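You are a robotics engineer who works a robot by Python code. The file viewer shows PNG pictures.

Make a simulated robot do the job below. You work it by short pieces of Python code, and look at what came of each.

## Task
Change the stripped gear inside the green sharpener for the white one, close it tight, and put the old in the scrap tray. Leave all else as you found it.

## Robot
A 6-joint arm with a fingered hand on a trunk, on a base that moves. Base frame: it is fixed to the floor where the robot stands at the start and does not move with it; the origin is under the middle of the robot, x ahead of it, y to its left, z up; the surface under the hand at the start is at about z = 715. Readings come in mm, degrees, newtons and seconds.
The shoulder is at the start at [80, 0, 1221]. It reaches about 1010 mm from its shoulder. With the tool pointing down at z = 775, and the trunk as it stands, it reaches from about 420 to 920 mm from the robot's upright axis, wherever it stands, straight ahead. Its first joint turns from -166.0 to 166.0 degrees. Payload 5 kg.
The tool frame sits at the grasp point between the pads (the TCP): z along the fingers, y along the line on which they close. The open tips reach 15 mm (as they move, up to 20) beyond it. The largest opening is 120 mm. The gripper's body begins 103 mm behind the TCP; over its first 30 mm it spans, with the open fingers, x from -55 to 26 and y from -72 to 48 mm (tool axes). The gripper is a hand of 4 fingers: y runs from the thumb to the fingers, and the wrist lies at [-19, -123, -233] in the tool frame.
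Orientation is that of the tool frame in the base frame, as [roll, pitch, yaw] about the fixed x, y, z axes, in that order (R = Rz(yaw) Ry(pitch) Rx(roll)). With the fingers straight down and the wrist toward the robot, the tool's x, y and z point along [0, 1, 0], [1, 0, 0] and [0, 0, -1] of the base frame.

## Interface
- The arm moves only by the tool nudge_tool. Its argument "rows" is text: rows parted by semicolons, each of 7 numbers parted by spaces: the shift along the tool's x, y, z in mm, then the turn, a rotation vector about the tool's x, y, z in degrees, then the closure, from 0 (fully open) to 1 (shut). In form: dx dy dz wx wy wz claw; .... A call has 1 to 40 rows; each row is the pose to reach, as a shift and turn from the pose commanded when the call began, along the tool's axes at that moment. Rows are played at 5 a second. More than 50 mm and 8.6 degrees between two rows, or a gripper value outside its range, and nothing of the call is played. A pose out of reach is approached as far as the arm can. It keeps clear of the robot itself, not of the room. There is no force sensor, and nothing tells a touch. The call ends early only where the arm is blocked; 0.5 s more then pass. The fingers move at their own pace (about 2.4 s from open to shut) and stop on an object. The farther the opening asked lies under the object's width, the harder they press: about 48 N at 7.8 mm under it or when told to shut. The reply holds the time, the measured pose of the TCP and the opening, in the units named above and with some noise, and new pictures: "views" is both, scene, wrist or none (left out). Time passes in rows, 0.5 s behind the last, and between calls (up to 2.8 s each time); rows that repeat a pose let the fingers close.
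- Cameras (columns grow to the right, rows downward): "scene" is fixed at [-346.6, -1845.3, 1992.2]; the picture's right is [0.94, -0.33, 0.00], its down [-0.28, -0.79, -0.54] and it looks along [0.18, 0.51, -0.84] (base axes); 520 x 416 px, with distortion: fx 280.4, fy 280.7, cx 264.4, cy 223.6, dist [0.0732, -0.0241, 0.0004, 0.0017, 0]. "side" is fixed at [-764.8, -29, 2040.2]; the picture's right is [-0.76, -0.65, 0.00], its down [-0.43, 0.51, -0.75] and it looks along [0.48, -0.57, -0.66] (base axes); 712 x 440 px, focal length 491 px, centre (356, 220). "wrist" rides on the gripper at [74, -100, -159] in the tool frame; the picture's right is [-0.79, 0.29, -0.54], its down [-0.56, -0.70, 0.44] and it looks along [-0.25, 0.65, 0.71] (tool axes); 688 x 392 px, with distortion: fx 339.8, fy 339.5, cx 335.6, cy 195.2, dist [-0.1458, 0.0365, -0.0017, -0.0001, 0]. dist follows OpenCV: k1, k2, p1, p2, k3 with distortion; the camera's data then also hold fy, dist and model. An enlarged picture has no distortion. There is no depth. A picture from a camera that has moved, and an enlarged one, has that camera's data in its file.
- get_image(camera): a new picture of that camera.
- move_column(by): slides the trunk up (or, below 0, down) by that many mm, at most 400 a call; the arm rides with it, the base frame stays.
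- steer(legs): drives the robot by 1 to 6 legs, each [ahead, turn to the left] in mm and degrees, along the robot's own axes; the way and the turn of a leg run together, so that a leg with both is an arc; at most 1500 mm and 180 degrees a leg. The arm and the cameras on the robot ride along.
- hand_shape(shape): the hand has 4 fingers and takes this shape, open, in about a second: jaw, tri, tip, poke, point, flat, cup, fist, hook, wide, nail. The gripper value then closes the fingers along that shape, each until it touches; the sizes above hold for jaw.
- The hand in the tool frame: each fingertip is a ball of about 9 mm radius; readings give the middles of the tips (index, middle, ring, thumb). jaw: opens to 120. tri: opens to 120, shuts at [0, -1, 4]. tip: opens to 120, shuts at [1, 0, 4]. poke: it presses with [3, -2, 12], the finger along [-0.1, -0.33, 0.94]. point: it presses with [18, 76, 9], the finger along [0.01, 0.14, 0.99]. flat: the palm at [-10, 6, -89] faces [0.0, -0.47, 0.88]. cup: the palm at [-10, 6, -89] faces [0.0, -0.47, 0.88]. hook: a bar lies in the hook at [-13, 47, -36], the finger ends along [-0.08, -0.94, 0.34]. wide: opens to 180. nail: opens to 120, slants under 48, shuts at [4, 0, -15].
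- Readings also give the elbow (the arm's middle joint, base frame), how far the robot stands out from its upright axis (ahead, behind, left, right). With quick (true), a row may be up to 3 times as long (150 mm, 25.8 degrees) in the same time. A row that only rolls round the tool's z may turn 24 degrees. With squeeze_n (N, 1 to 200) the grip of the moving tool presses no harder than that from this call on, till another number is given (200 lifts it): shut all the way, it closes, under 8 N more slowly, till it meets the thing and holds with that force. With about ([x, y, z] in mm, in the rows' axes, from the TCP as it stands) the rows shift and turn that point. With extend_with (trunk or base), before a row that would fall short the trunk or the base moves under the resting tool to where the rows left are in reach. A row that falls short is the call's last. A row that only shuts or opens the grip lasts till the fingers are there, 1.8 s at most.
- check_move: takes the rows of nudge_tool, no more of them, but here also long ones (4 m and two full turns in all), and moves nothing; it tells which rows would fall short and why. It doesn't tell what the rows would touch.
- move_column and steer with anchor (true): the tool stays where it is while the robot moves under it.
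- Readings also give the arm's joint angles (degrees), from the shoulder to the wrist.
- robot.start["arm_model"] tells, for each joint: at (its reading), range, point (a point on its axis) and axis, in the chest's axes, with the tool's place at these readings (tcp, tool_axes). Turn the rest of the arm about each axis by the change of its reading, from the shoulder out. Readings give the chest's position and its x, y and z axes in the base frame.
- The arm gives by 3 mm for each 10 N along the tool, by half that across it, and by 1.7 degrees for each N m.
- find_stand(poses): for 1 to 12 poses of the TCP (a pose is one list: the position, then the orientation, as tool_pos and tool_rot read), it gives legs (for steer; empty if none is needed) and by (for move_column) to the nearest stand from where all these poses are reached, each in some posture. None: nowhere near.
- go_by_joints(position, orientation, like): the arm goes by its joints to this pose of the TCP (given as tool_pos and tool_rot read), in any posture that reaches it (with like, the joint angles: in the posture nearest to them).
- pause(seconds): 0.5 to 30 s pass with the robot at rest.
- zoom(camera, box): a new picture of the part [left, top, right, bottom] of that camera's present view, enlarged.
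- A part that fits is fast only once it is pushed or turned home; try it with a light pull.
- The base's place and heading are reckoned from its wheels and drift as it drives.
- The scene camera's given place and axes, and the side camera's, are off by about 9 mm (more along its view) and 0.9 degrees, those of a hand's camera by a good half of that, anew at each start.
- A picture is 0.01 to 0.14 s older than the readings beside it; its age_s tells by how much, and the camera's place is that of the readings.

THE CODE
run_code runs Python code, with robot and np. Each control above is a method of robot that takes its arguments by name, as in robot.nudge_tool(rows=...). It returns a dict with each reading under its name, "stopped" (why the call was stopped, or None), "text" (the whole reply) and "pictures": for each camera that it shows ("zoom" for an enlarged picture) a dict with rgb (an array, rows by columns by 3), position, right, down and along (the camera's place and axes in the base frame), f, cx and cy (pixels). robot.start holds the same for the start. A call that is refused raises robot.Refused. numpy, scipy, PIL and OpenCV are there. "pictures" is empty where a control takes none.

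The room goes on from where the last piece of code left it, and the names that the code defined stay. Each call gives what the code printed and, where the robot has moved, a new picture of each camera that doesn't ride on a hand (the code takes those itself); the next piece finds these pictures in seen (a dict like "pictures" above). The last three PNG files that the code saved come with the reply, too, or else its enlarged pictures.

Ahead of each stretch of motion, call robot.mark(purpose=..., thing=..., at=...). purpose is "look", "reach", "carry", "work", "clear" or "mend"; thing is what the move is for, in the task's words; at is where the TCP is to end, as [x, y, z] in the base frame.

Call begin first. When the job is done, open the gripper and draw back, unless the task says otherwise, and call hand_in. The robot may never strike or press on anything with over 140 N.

Request:
begin()

```text
The code runs in /workdir/runs/start0.
time_s: 0.0
tool_pos: [584.2, 117.7, 905.2]
tool_rot: [-180.0, -0.1, 90.1]
opening: 119.8
shape: jaw
fingertips: [[7.4, 67.6, 4.3], [-14.4, 68.9, 5.4], [-36.3, 69.9, 0.3], [0.2, -68.3, 1.7]]
joint angles: [-14.5, 22.9, 0.0, 128.0, -9.5, -114.4, 7.7]
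elbow: [267.8, 46.5, 861.3]
trunk travel left (down, up): [-500.0, 340.0]
robot x, y, heading: [-1.2, 0.3, 0.3]
stands out: [676.0, 296.0, 338.0, 338.0]
chest position: [-0.3, 0.7, 1220.6]
chest axes: [[1.0, 0.0, -0.0001], [0.0, 1.0, 0.0], [0.0001, 0.0, 1.0]]
at 0 s; pictures: scene, side
```

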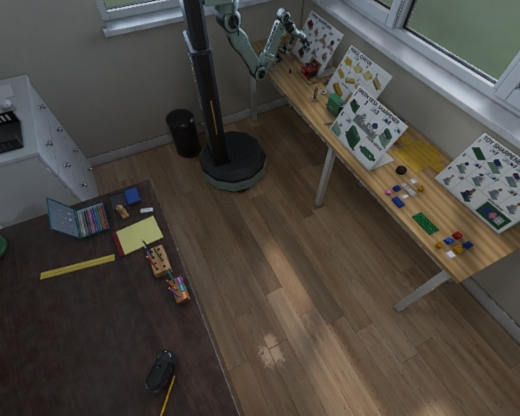

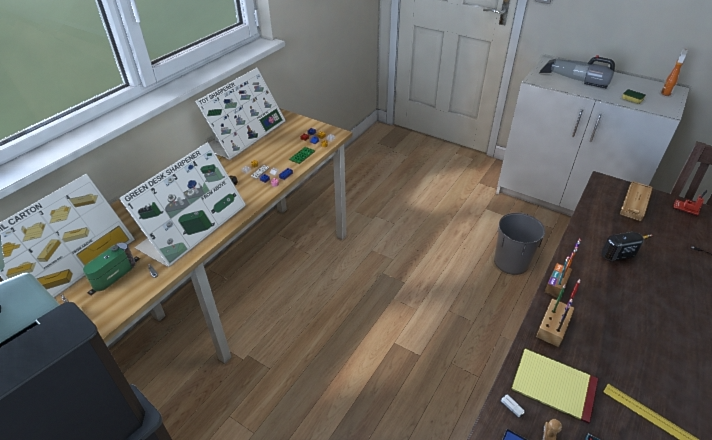

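```python
from PIL import Image
import cv2, json
def save(p,name,s=1):
    im=Image.fromarray(p['rgb'].astype(np.uint8))
    if s!=1: im=im.resize((int(im.width*s),int(im.height*s)),Image.LANCZOS)
    im.save(name)
print({k:v for k,v in robot.start.items() if k not in('pictures','text')})
w=robot.get_image(camera='wrist'); 
save(w['pictures']['wrist'],'w.png',2)
print({k:v for k,v in w['pictures']['wrist'].items() if k!='rgb'})
z=robot.zoom(camera='side',box=[110,135,260,275]); save(z['pictures']['zoom'],'z1.png')
z2=robot.zoom(camera='scene',box=[260,20,390,150]); save(z2['pictures']['zoom'],'z2.png')
print(z['pictures']['zoom']['rgb'].shape)
```

```text
{'stopped': None, 'time_s': 0.0, 'tool_pos': [584.2, 117.7, 905.2], 'tool_rot': [-180.0, -0.1, 90.1], 'opening': 119.8, 'shape': 'jaw', 'fingertips': [[7.4, 67.6, 4.3], [-14.4, 68.9, 5.4], [-36.3, 69.9, 0.3], [0.2, -68.3, 1.7]], 'joint angles': [-14.5, 22.9, 0.0, 128.0, -9.5, -114.4, 7.7], 'elbow': [267.8, 46.5, 861.3], 'trunk travel left (down, up)': [-500.0, 340.0], 'robot x, y, heading': [-1.2, 0.3, 0.3], 'stands out': [676.0, 296.0, 338.0, 338.0], 'chest position': [-0.3, 0.7, 1220.6], 'chest axes': [[1.0, 0.0, -0.0001], [0.0, 1.0, 0.0], [0.0001, 0.0, 1.0]], 'arm_model': {'at': [-14.52, 22.86, 0.0, 127.98, -9.53, -114.43, 7.72], 'range': [[-164.0, 164.0], [-66.0, 124.0], [0.0, 0.0], [2.0, 147.0], [-164.0, 164.0], [-115.0, 115.0], [-172.0, 172.0]], 'point': [[79.9, 0.0, 105.1], [79.9, 0.0, 0.1], [125.9, 11.9, -112.5], [267.6, 48.6, -360.0], [351.6, 70.3, -283.9], [460.6, 98.6, -82.0], [502.7, 98.6, -137.9]], 'axis': [[0.0001, 0.0, -1.0], [0.2508, -0.968, 0.0], [0.0, 0.0, 0.0], [0.2508, -0.968, 0.0], [0.4716, 0.1221, 0.8733], [0.1074, -0.9909, 0.0806], [0.6018, 0.0002, -0.7986]], 'slides': [False, False, False, False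, False, False, False], 'tcp': [583.5, 118.1, -315.0], 'tool_axes': [[-0.0002, 1.0, 0.0002], [1.0, 0.0002, 0.0], [0.0, 0.0002, -1.0]]}}
{'position': array([ 483.7,  191.4, 1064.3]), 'right': array([ 0.2901, -0.7899,  0.5402]), 'down': array([-0.7007, -0.5598, -0.4423]), 'along': array([ 0.6518, -0.2501, -0.7159]), 'f': 339.8, 'cx': 335.6, 'cy': 195.2, 'fy': 339.5, 'dist': array([-1.458e-01,  3.650e-02, -1.700e-03, -1.000e-04,  0.000e+00]), 'model': 'radial', 'age_s': 0.026}
(440, 712, 3)
at 0 s; pictures: w.png, z1.png, z2.png
```

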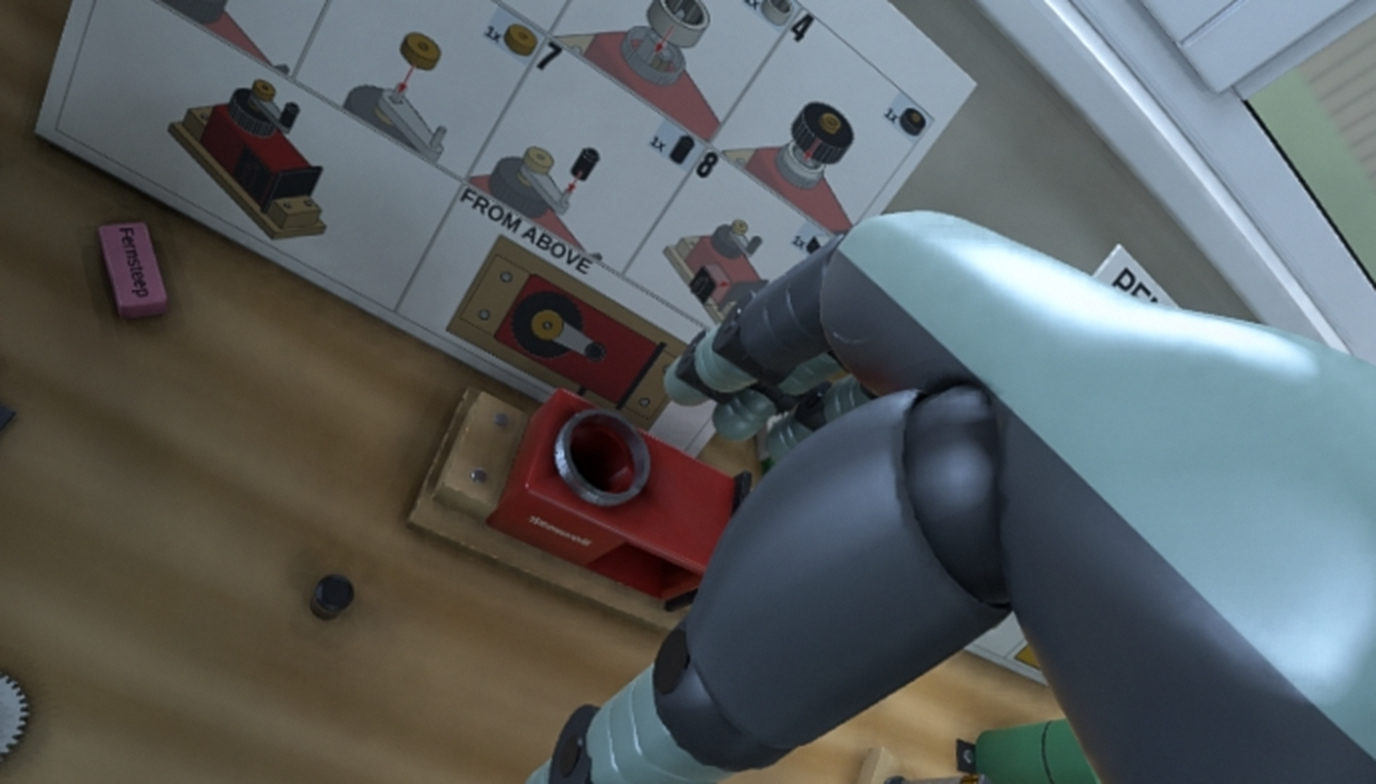

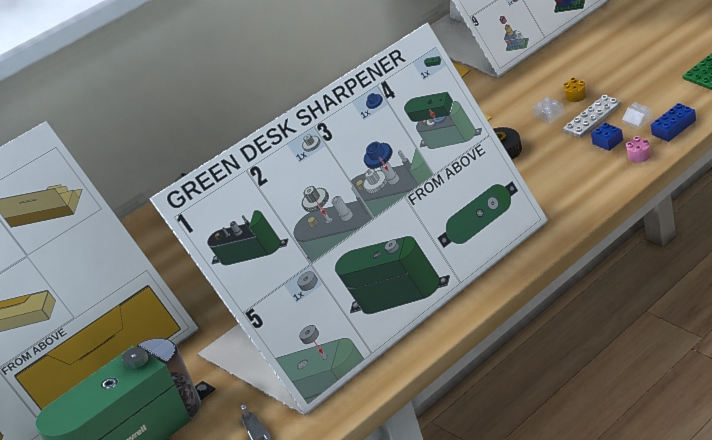

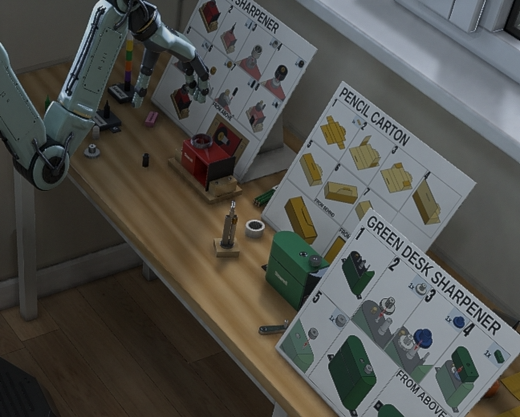

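```python
def zz(cam,box,name,s=2):
    z=robot.zoom(camera=cam,box=box)['pictures']['zoom']; save(z,name,s); return z
a=zz('side',[125,165,205,215],'z1.png')
b=zz('side',[165,143,245,193],'z2.png')
c=zz('side',[60,232,170,300],'z3.png')
print({k:v for k,v in c.items() if k!='rgb'})
```

```text
{'position': array([-764.8,  -29. , 2040.2]), 'right': array([-0.7626, -0.6469,  0.    ]), 'down': array([-0.4287,  0.5053, -0.7489]), 'along': array([ 0.4845, -0.5711, -0.6627]), 'f': 3178.3, 'cx': 1915.4, 'cy': -77.6, 'age_s': 0.092}
at 0 s; pictures: z1.png, z2.png, z3.png
```

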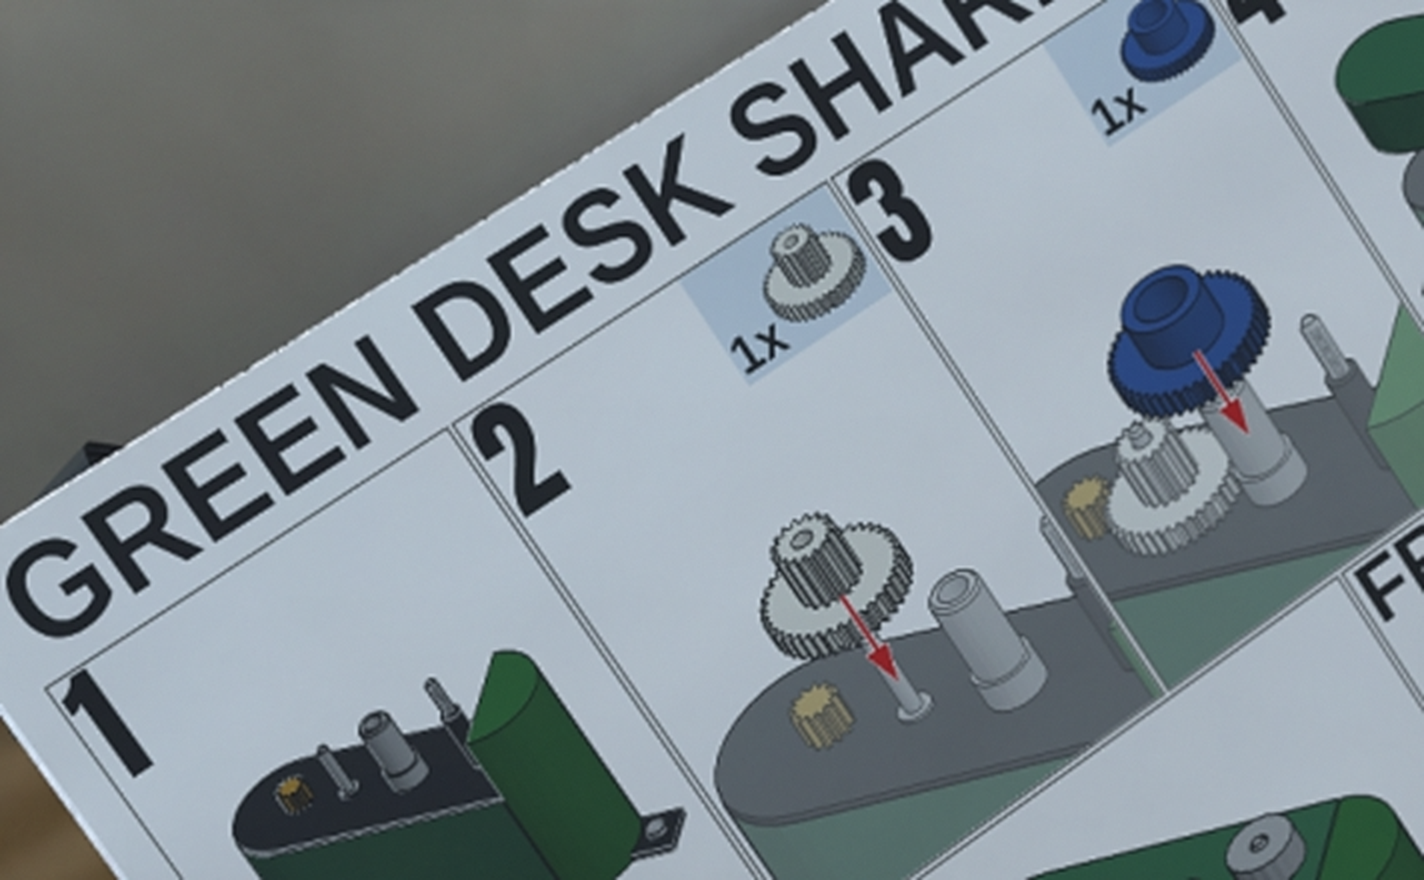

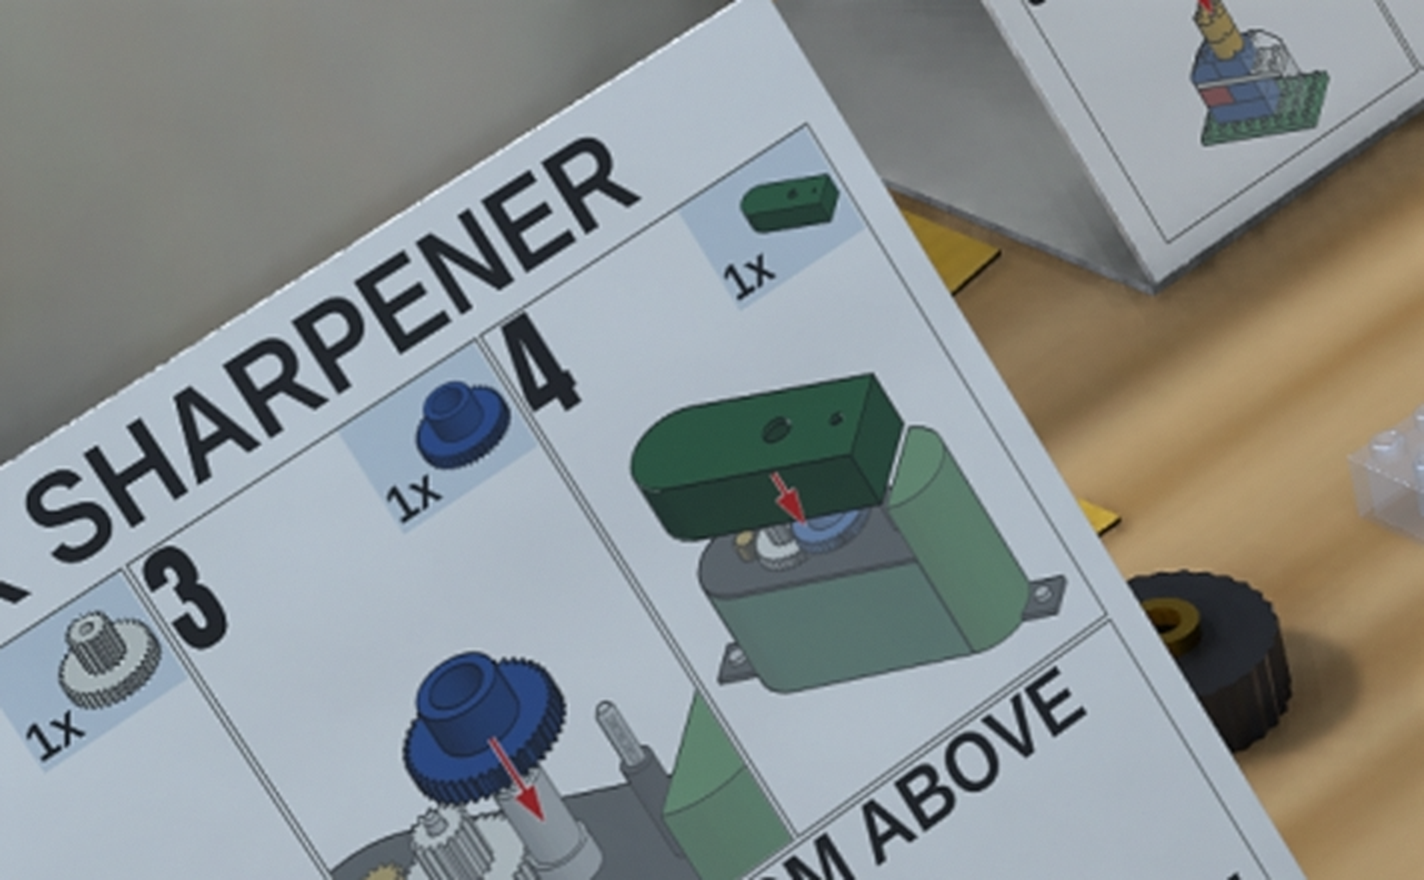

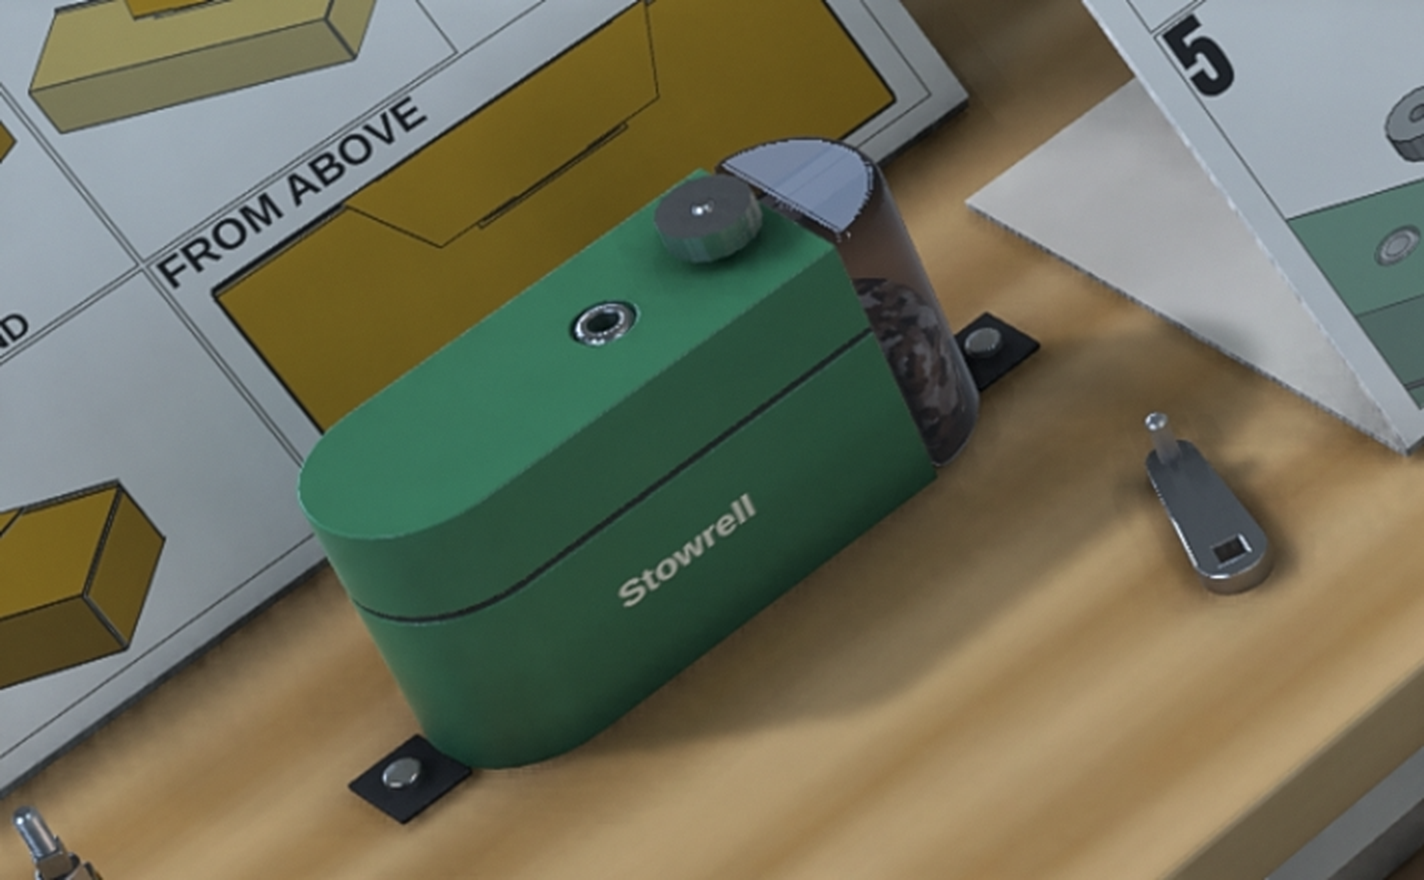

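```python
a=zz('scene',[250,25,320,81],'z1.png')
b=zz('scene',[295,70,365,126],'z2.png')
c=zz('scene',[365,130,485,226],'z3.png')
```

```text
at 0 s; pictures: z1.png, z2.png, z3.png
```

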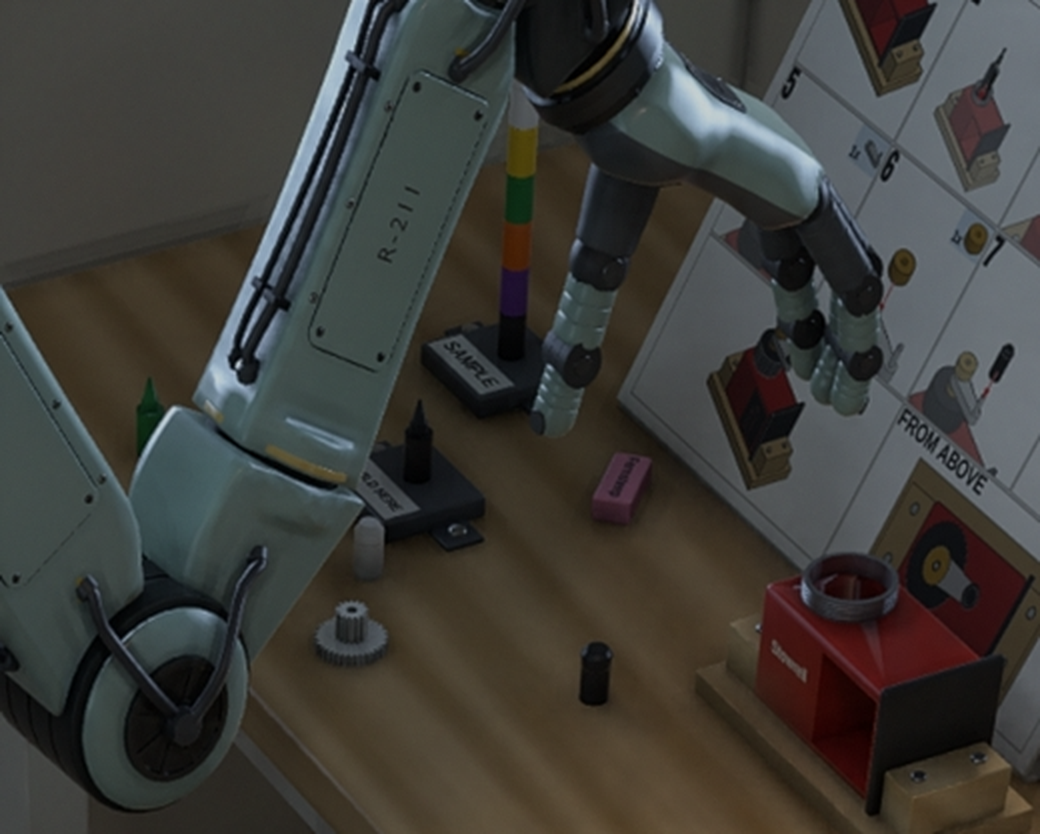

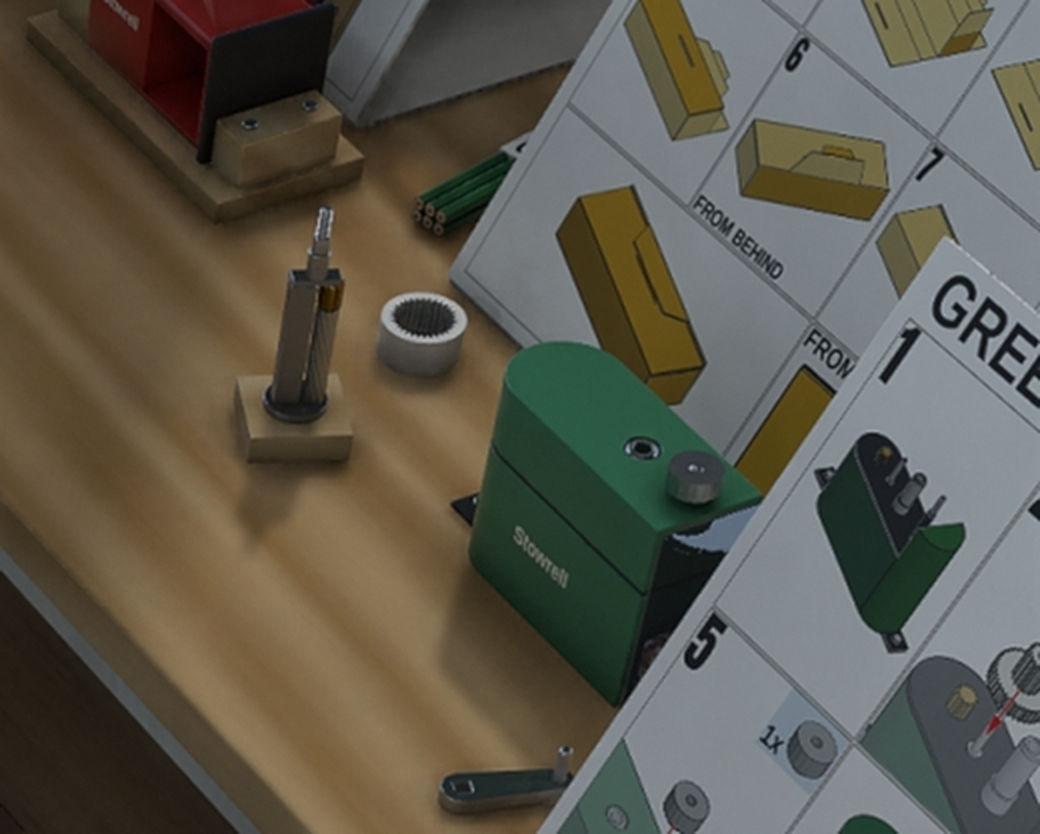

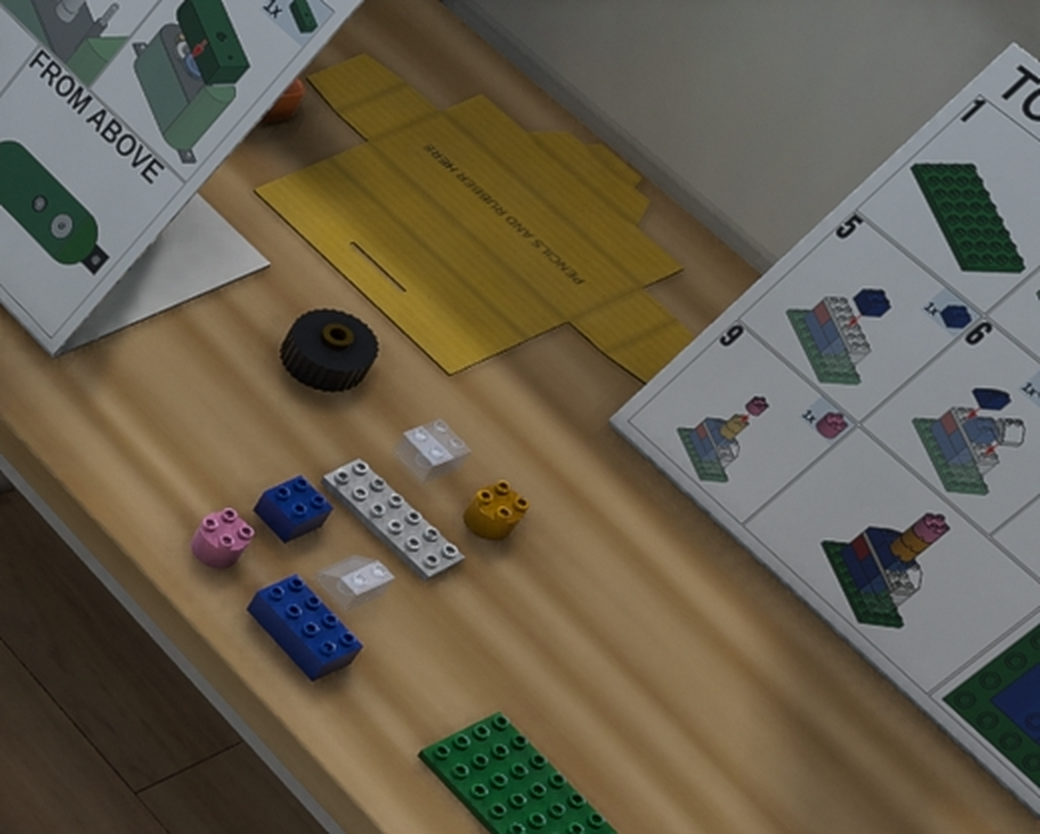

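```python
a=zz('scene',[235,0,355,96],'z1.png')
b=zz('side',[0,160,150,330],'z2.png')
c=zz('side',[180,60,370,210],'z3.png')
```

```text
at 0 s; pictures: z1.png, z2.png, z3.png
```

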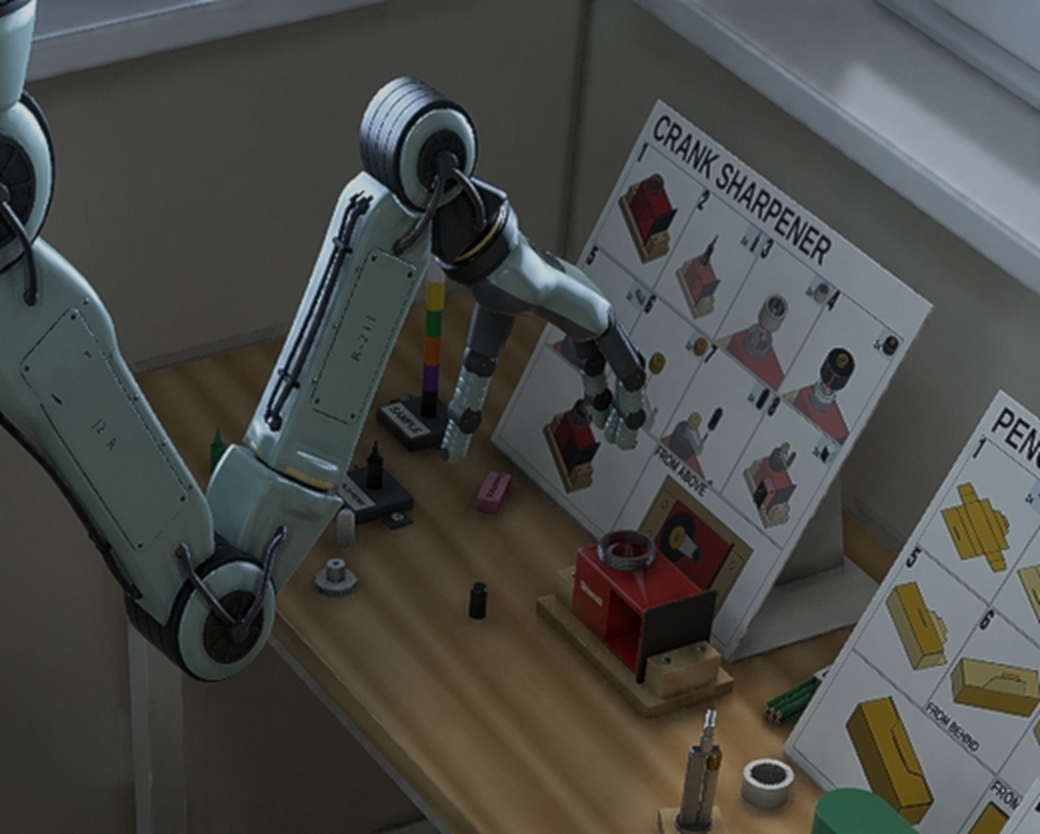

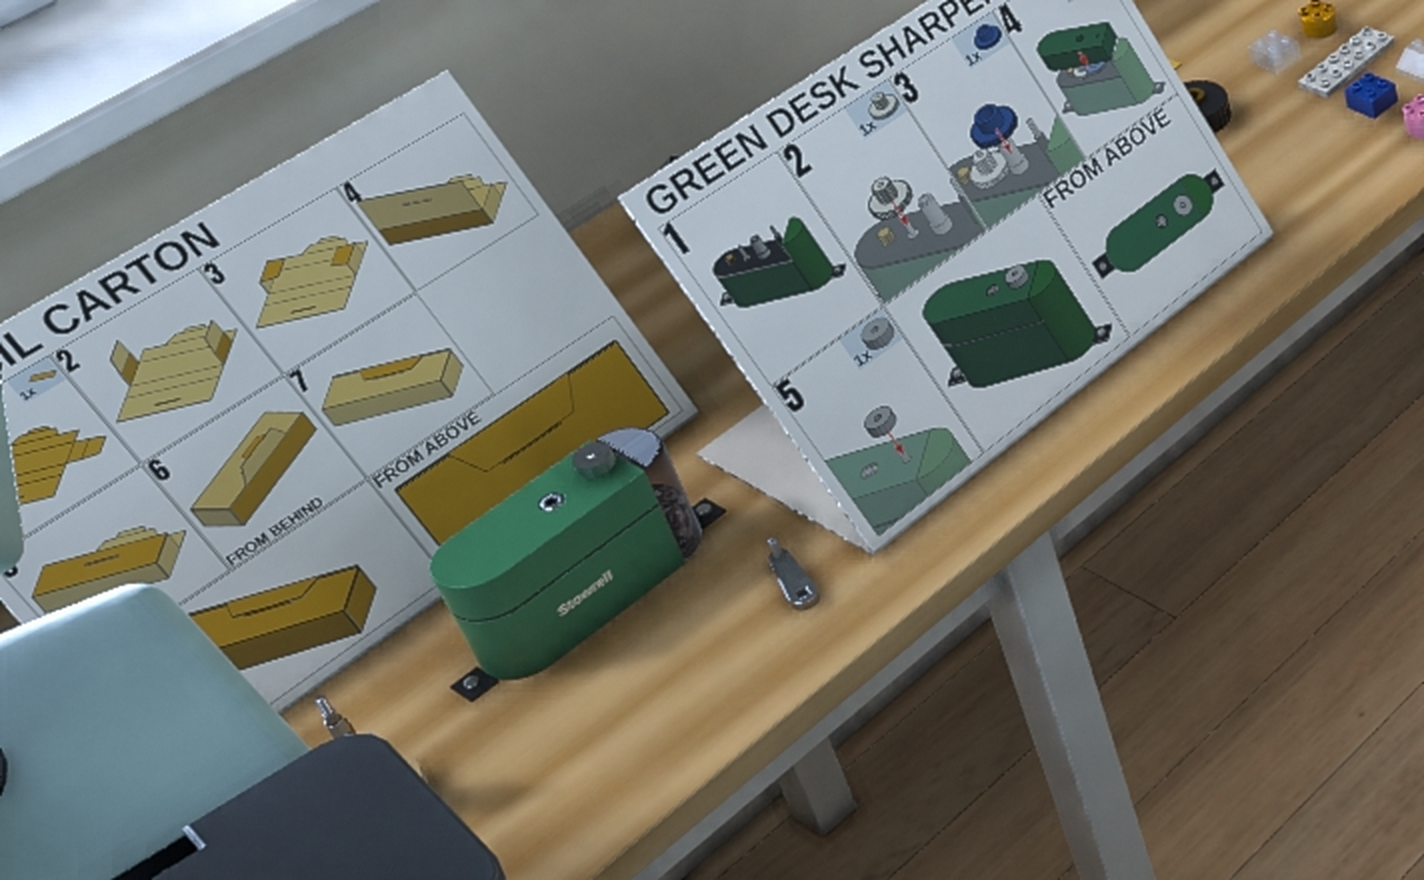

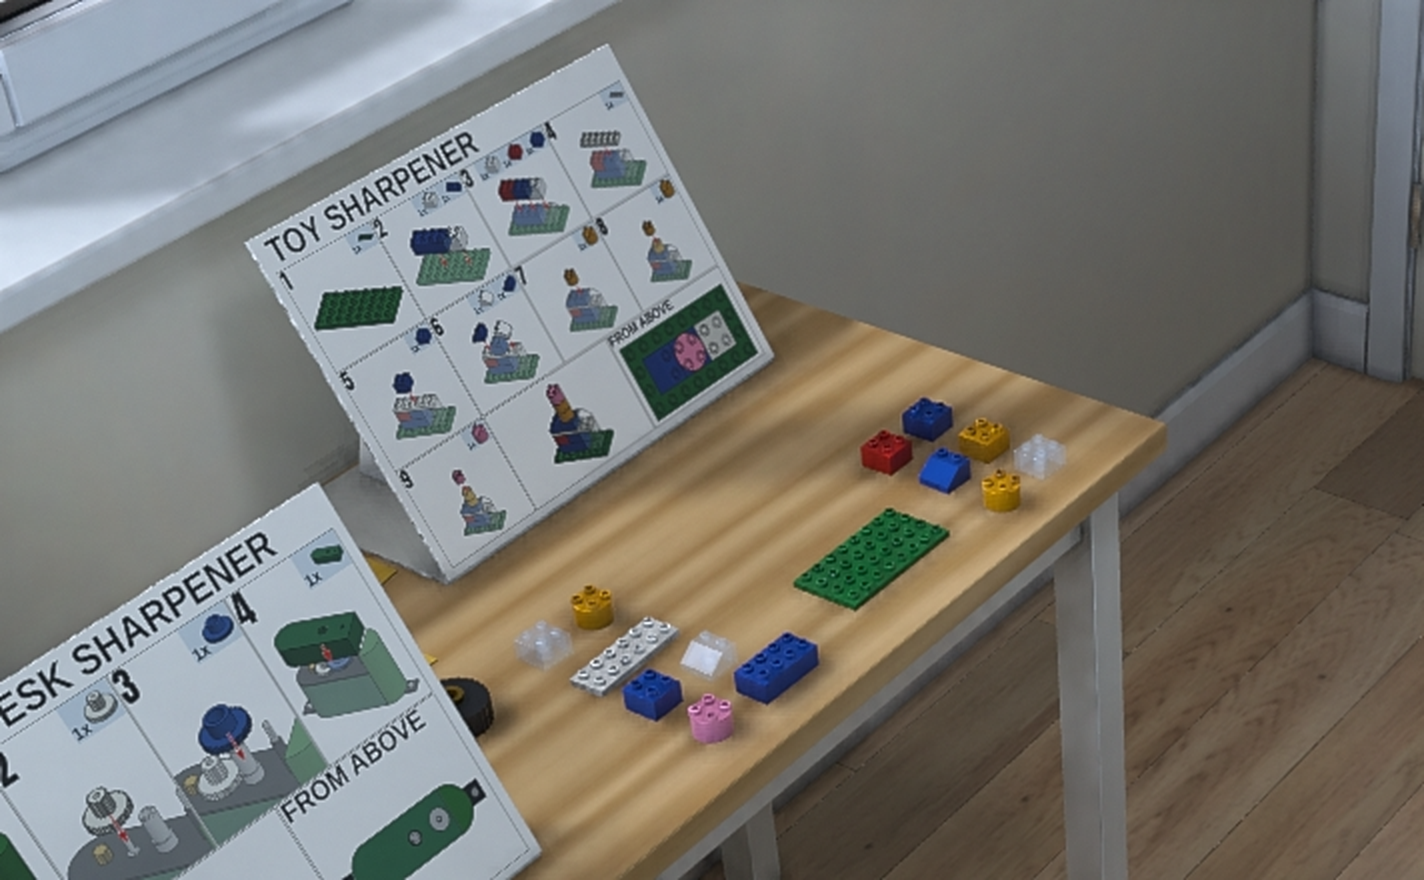

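```python
from scipy.spatial.transform import Rotation as Rot
def ray(p,u,v):
    if 'dist' in p and p.get('dist') is not None:
        K=np.array([[p['f'],0,p['cx']],[0,p.get('fy',p['f']),p['cy']],[0,0,1]])
        xy=cv2.undistortPointsIter(np.array([[[u,v]]],float),K,np.array(p['dist'],float),None,None,(3,100,1e-9))[0,0]
    else: xy=np.array([(u-p['cx'])/p['f'],(v-p['cy'])/p.get('fy',p['f'])])
    d=xy[0]*np.array(p['right'])+xy[1]*np.array(p['down'])+np.array(p['along'])
    return np.array(p['position'],float),d/np.linalg.norm(d)
def onz(p,u,v,z):
    o,d=ray(p,u,v); return o+d*(z-o[2])/d[2]
def tri(rs):
    A=np.zeros((3,3));b=np.zeros(3)
    for o,d in rs:
        M=np.eye(3)-np.outer(d,d);A+=M;b+=M@o
    x=np.linalg.solve(A,b)
    return x,[round(float(np.linalg.norm(np.cross(x-o,d))),2) for o,d in rs]
def proj(p,X):
    X=np.atleast_2d(np.array(X,float))-np.array(p['position'])
    c=np.stack([X@p['right'],X@p['down'],X@p['along']],1)
    x=c[:,0]/c[:,2];y=c[:,1]/c[:,2]
    if p.get('dist') is not None:
        k1,k2,p1,p2,k3=p['dist'];r2=x*x+y*y;f=1+k1*r2+k2*r2*r2+k3*r2**3
        x,y=x*f+2*p1*x*y+p2*(r2+2*x*x),y*f+p1*(r2+2*y*y)+2*p2*x*y
    return np.stack([p['f']*x+p['cx'],p.get('fy',p['f'])*y+p['cy']],1)
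np.set_printoptions(precision=1,suppress=True,linewidth=160)
sc1=robot.zoom(camera='scene',box=[295,70,365,126])['pictures']['zoom']
sd1=robot.zoom(camera='side',box=[60,232,170,300])['pictures']['zoom']
def r2(p,u,v,s=2): return ray(p,(u+.5)/s-.5,(v+.5)/s-.5)
def z2(p,u,v,z,s=2): return onz(p,(u+.5)/s-.5,(v+.5)/s-.5,z)
for n,a,b in [('nut',(696,467),(702,209)),('hole',(642,448),(604,322)),('crankpin',(566,750),(1156,420)),('crank hole',(462,787),(1229,549)),('lid corner',(660,532),(836,246)),('base corner',(615,704),(937,476)),('cutter',(326,210),(22,812))]:
    print(n,tri([r2(sc1,*a),r2(sd1,*b)]))
sc2=robot.zoom(camera='scene',box=[250,25,320,81])['pictures']['zoom']
print('gear',z2(sc2,351,648,718), 'knob',z2(sc2,594,698,715))
w0=w['pictures']['wrist']
print('knob w',z2(w0,331,592,740),'gear edge',z2(w0,27,718,720))
a=zz('scene',[370,125,420,165],'z1.png')
b=zz('scene',[235,35,295,83],'z2.png')
c=zz('scene',[20,170,220,330],'z3.png')
```

```text
nut (array([ 690.7, -414.1,  831.9]), [16.18, 16.18])
hole (array([ 685.3, -378.2,  819.8]), [16.27, 16.27])
crankpin (array([ 612.3, -478.1,  749.6]), [15.61, 15.61])
crank hole (array([ 568.2, -468.7,  734.8]), [15.15, 15.15])
lid corner (array([ 665.4, -434.4,  818.6]), [16.22, 16.22])
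base corner (array([ 664.1, -433.6,  728.5]), [16.7, 16.7])
cutter (array([ 611.2, -193.2,  842.3]), [16.23, 16.23])
gear [492.8 310.3 718. ] knob [601.8 225.1 715. ]
knob w [563.3 189.1 740. ] gear edge [470.  258.8 720. ]
at 0 s; pictures: z1.png, z2.png, z3.png
```

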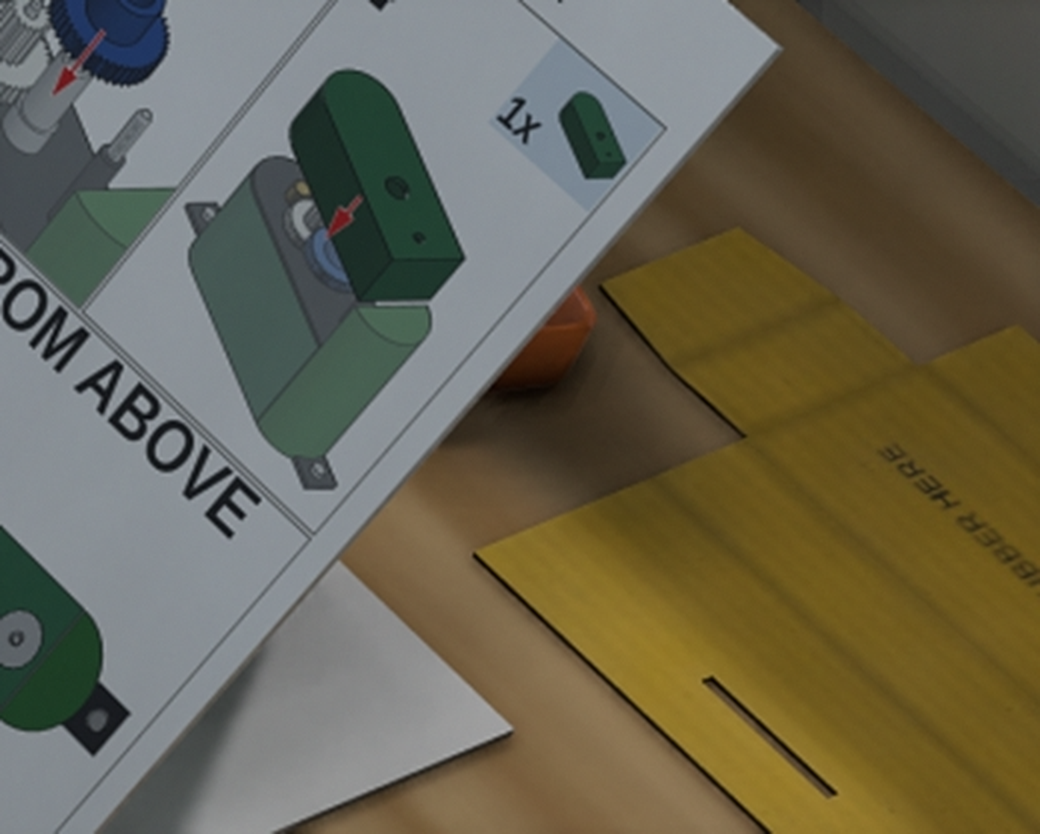

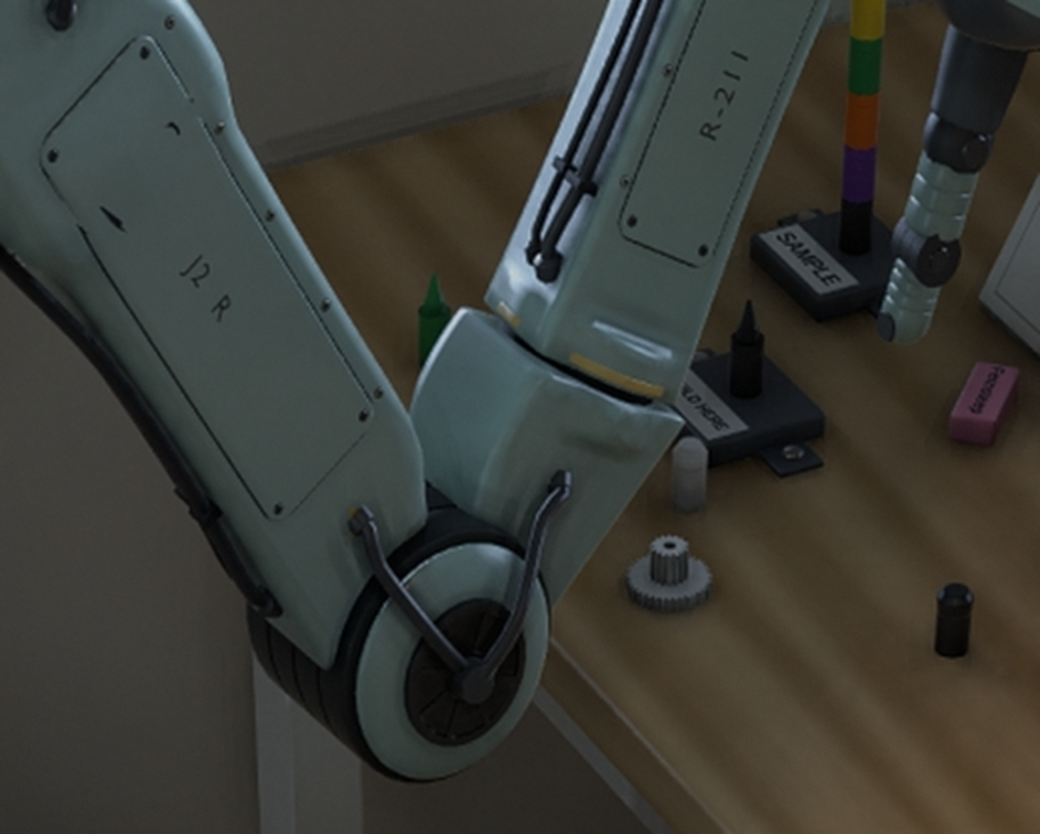

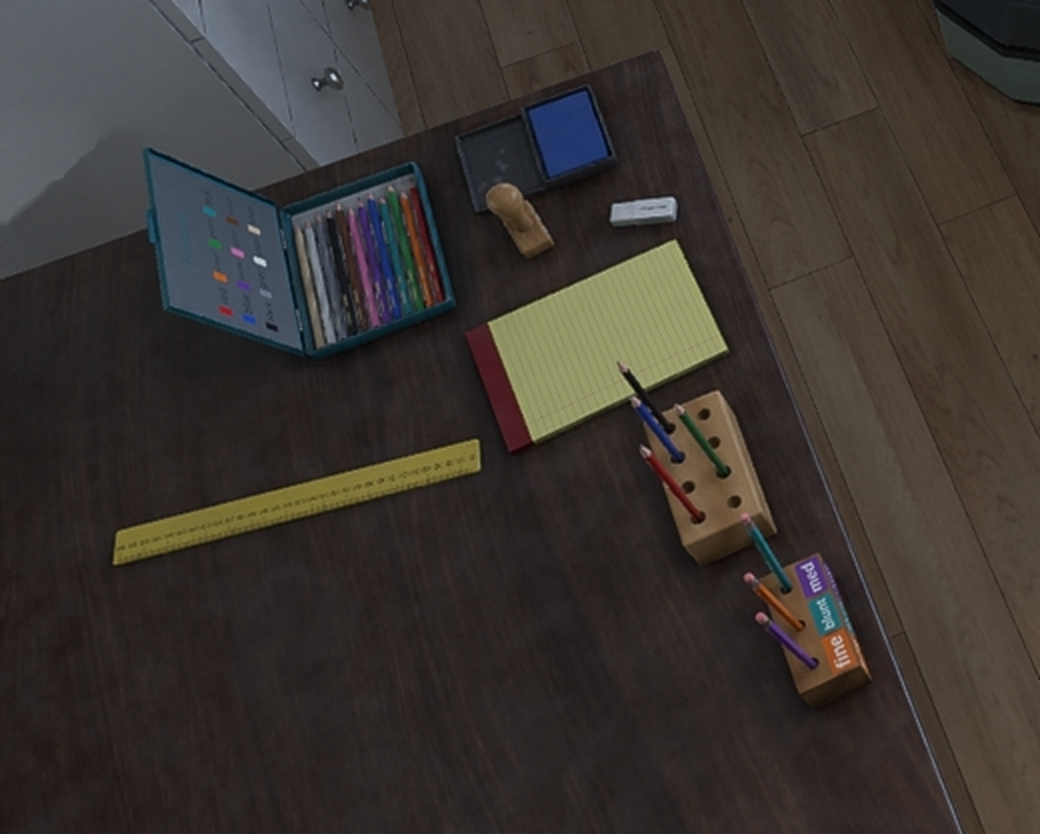

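```python
g=[robot.get_image(camera='wrist') for i in range(5)]
print(g[0].keys())
for x in g: print(x.get('tool_pos'),x.get('tool_rot'),x['pictures']['wrist']['position'],np.round(x['pictures']['wrist']['along'],4).tolist(),x.get('joint angles'))
print(g[0]['text'])
wz=robot.zoom(camera='wrist',box=[150,140,420,330]); print(wz.keys()); p=wz['pictures']['zoom']; print({k:(v.tolist() if hasattr(v,'tolist') else v) for k,v in p.items() if k!='rgb'}); save(p,'z1.png',2); wz1=p
sc3=zz('scene',[285,40,345,88],'z2.png')
sd2=zz('side',[170,100,360,217],'z3.png')
```

```text
dict_keys(['stopped', 'text', 'taken', 'pictures'])
None None [ 483.7  191.4 1064.3] [0.6518, -0.2501, -0.7159] None
None None [ 483.7  191.4 1064.3] [0.6518, -0.2501, -0.7159] None
None None [ 483.7  191.4 1064.3] [0.6518, -0.2501, -0.7159] None
None None [ 483.7  191.4 1064.3] [0.6518, -0.2501, -0.7159] None
None None [ 483.7  191.4 1064.3] [0.6518, -0.2501, -0.7159] None
taken
dict_keys(['stopped', 'text', '1.92 times; it has an f, cx and cy of its own', 'pictures'])
{'position': [483.7, 191.4, 1064.3], 'right': [0.2901, -0.7899, 0.5402], 'down': [-0.7007, -0.5598, -0.4423], 'along': [0.6518, -0.2501, -0.7159], 'f': 651.2, 'cx': 451.0, 'cy': 110.5, 'age_s': 0.026}
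at 0 s; pictures: z1.png, z2.png, z3.png
```

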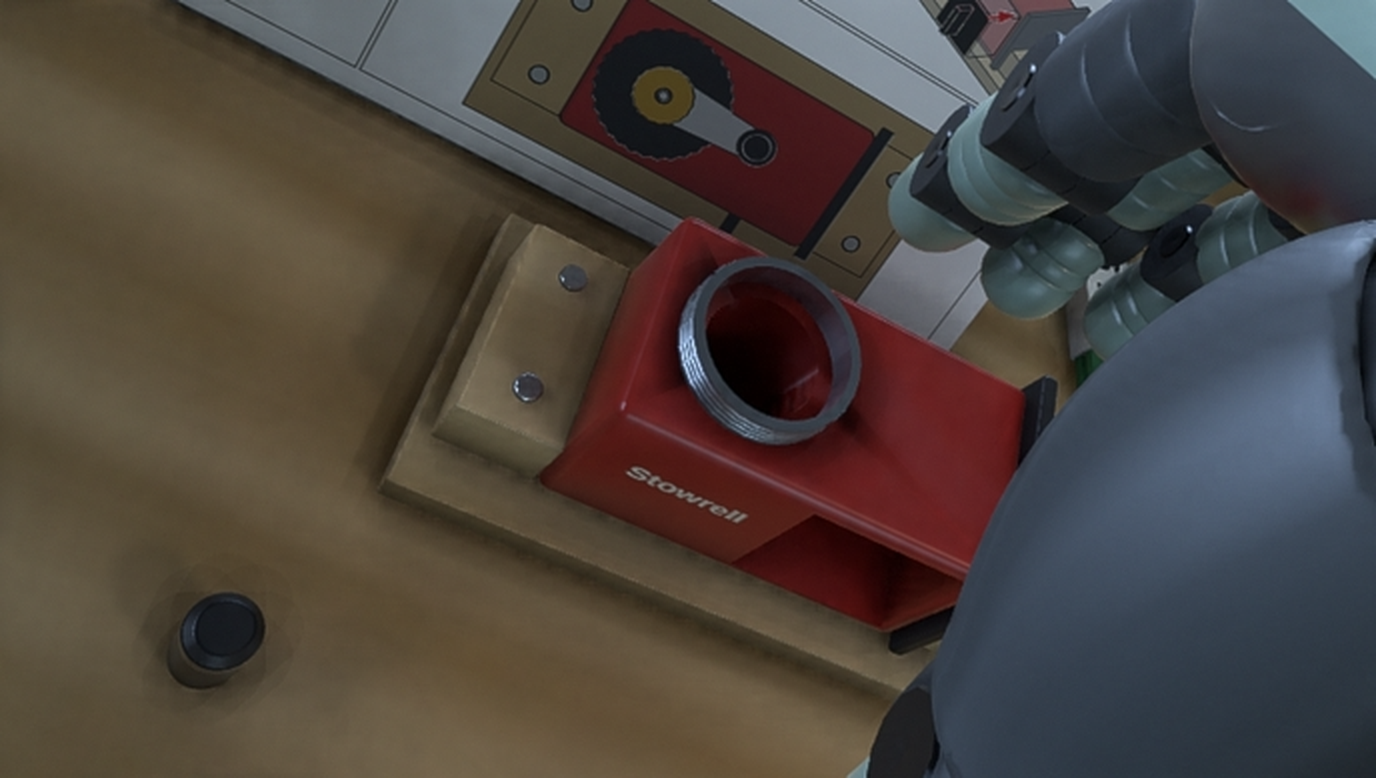

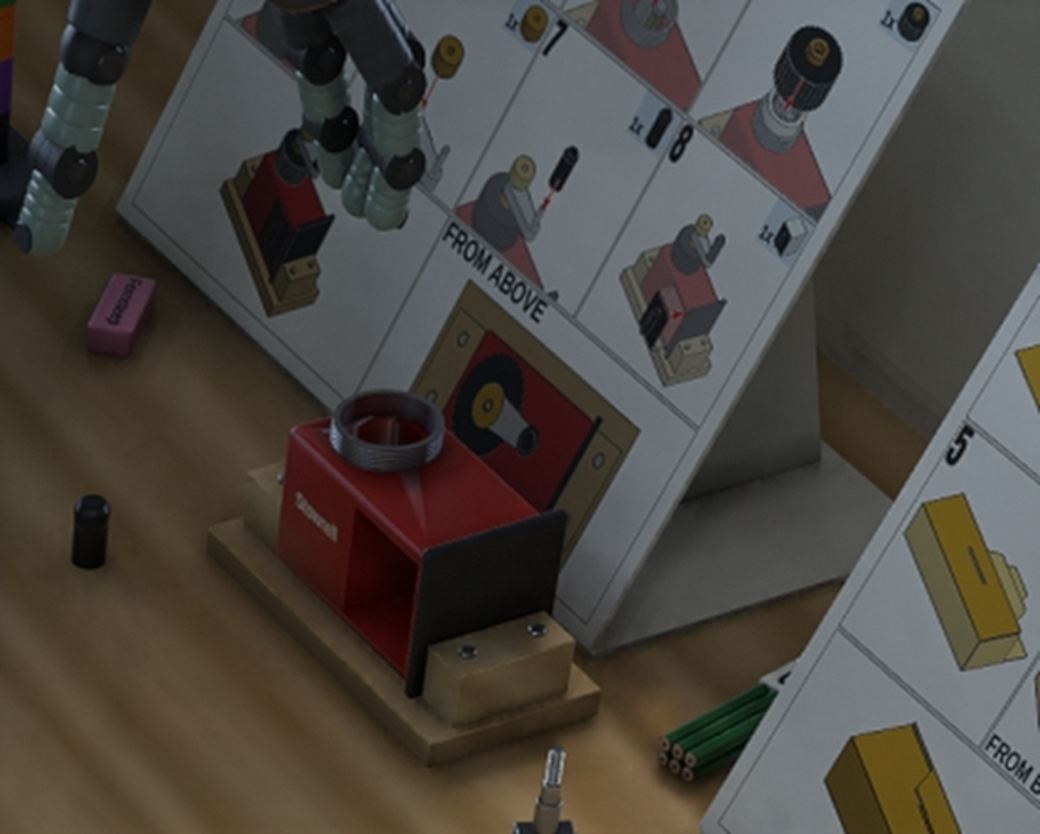

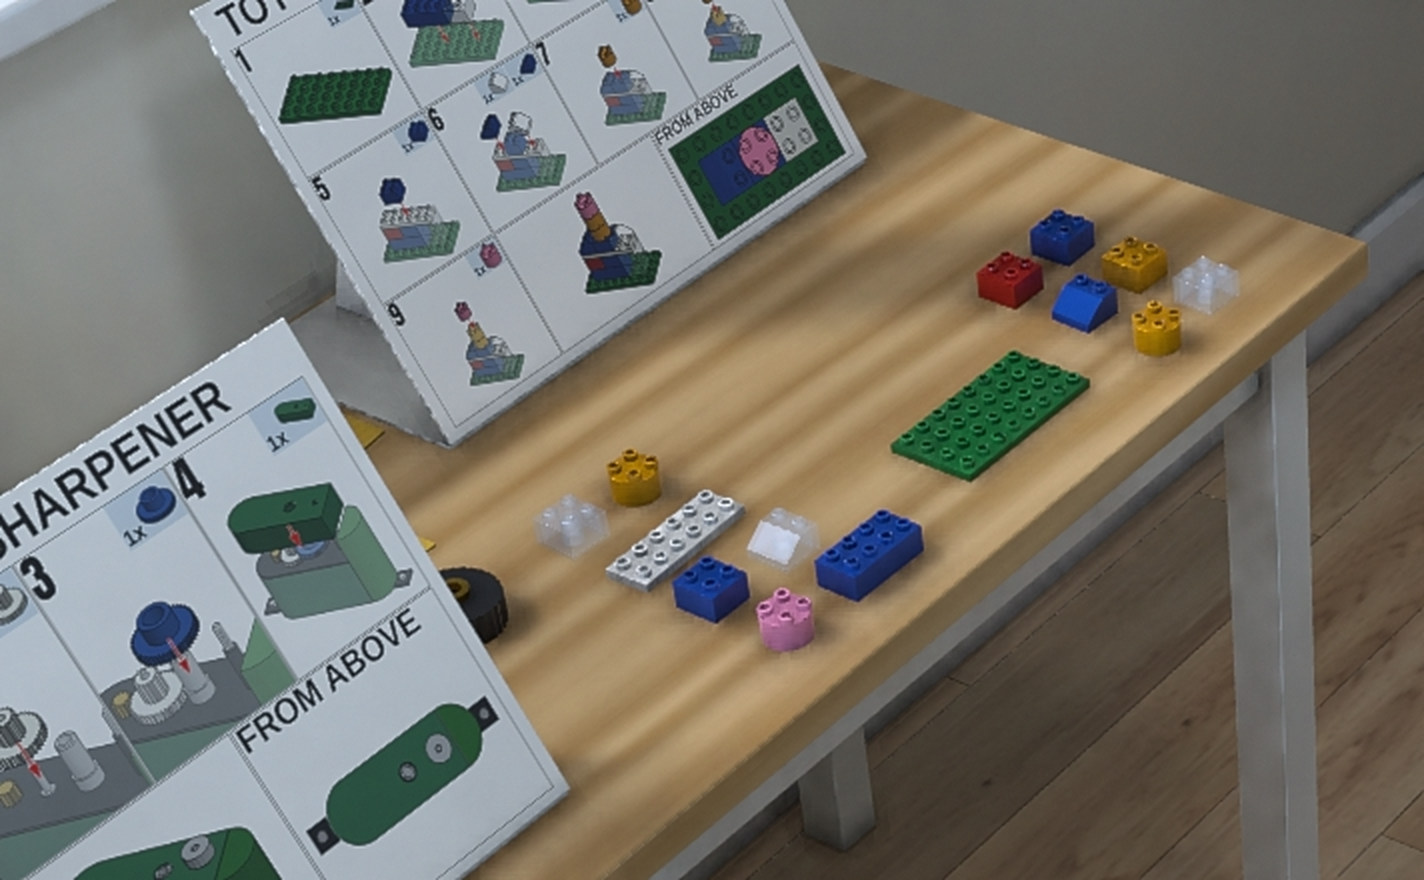

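```python
sc4=zz('scene',[310,35,420,175],'z1.png')
sc5=zz('scene',[380,160,520,290],'z2.png')
sd3=zz('side',[50,135,260,275],'z3.png')
```

```text
at 0 s; pictures: z1.png, z2.png, z3.png
```

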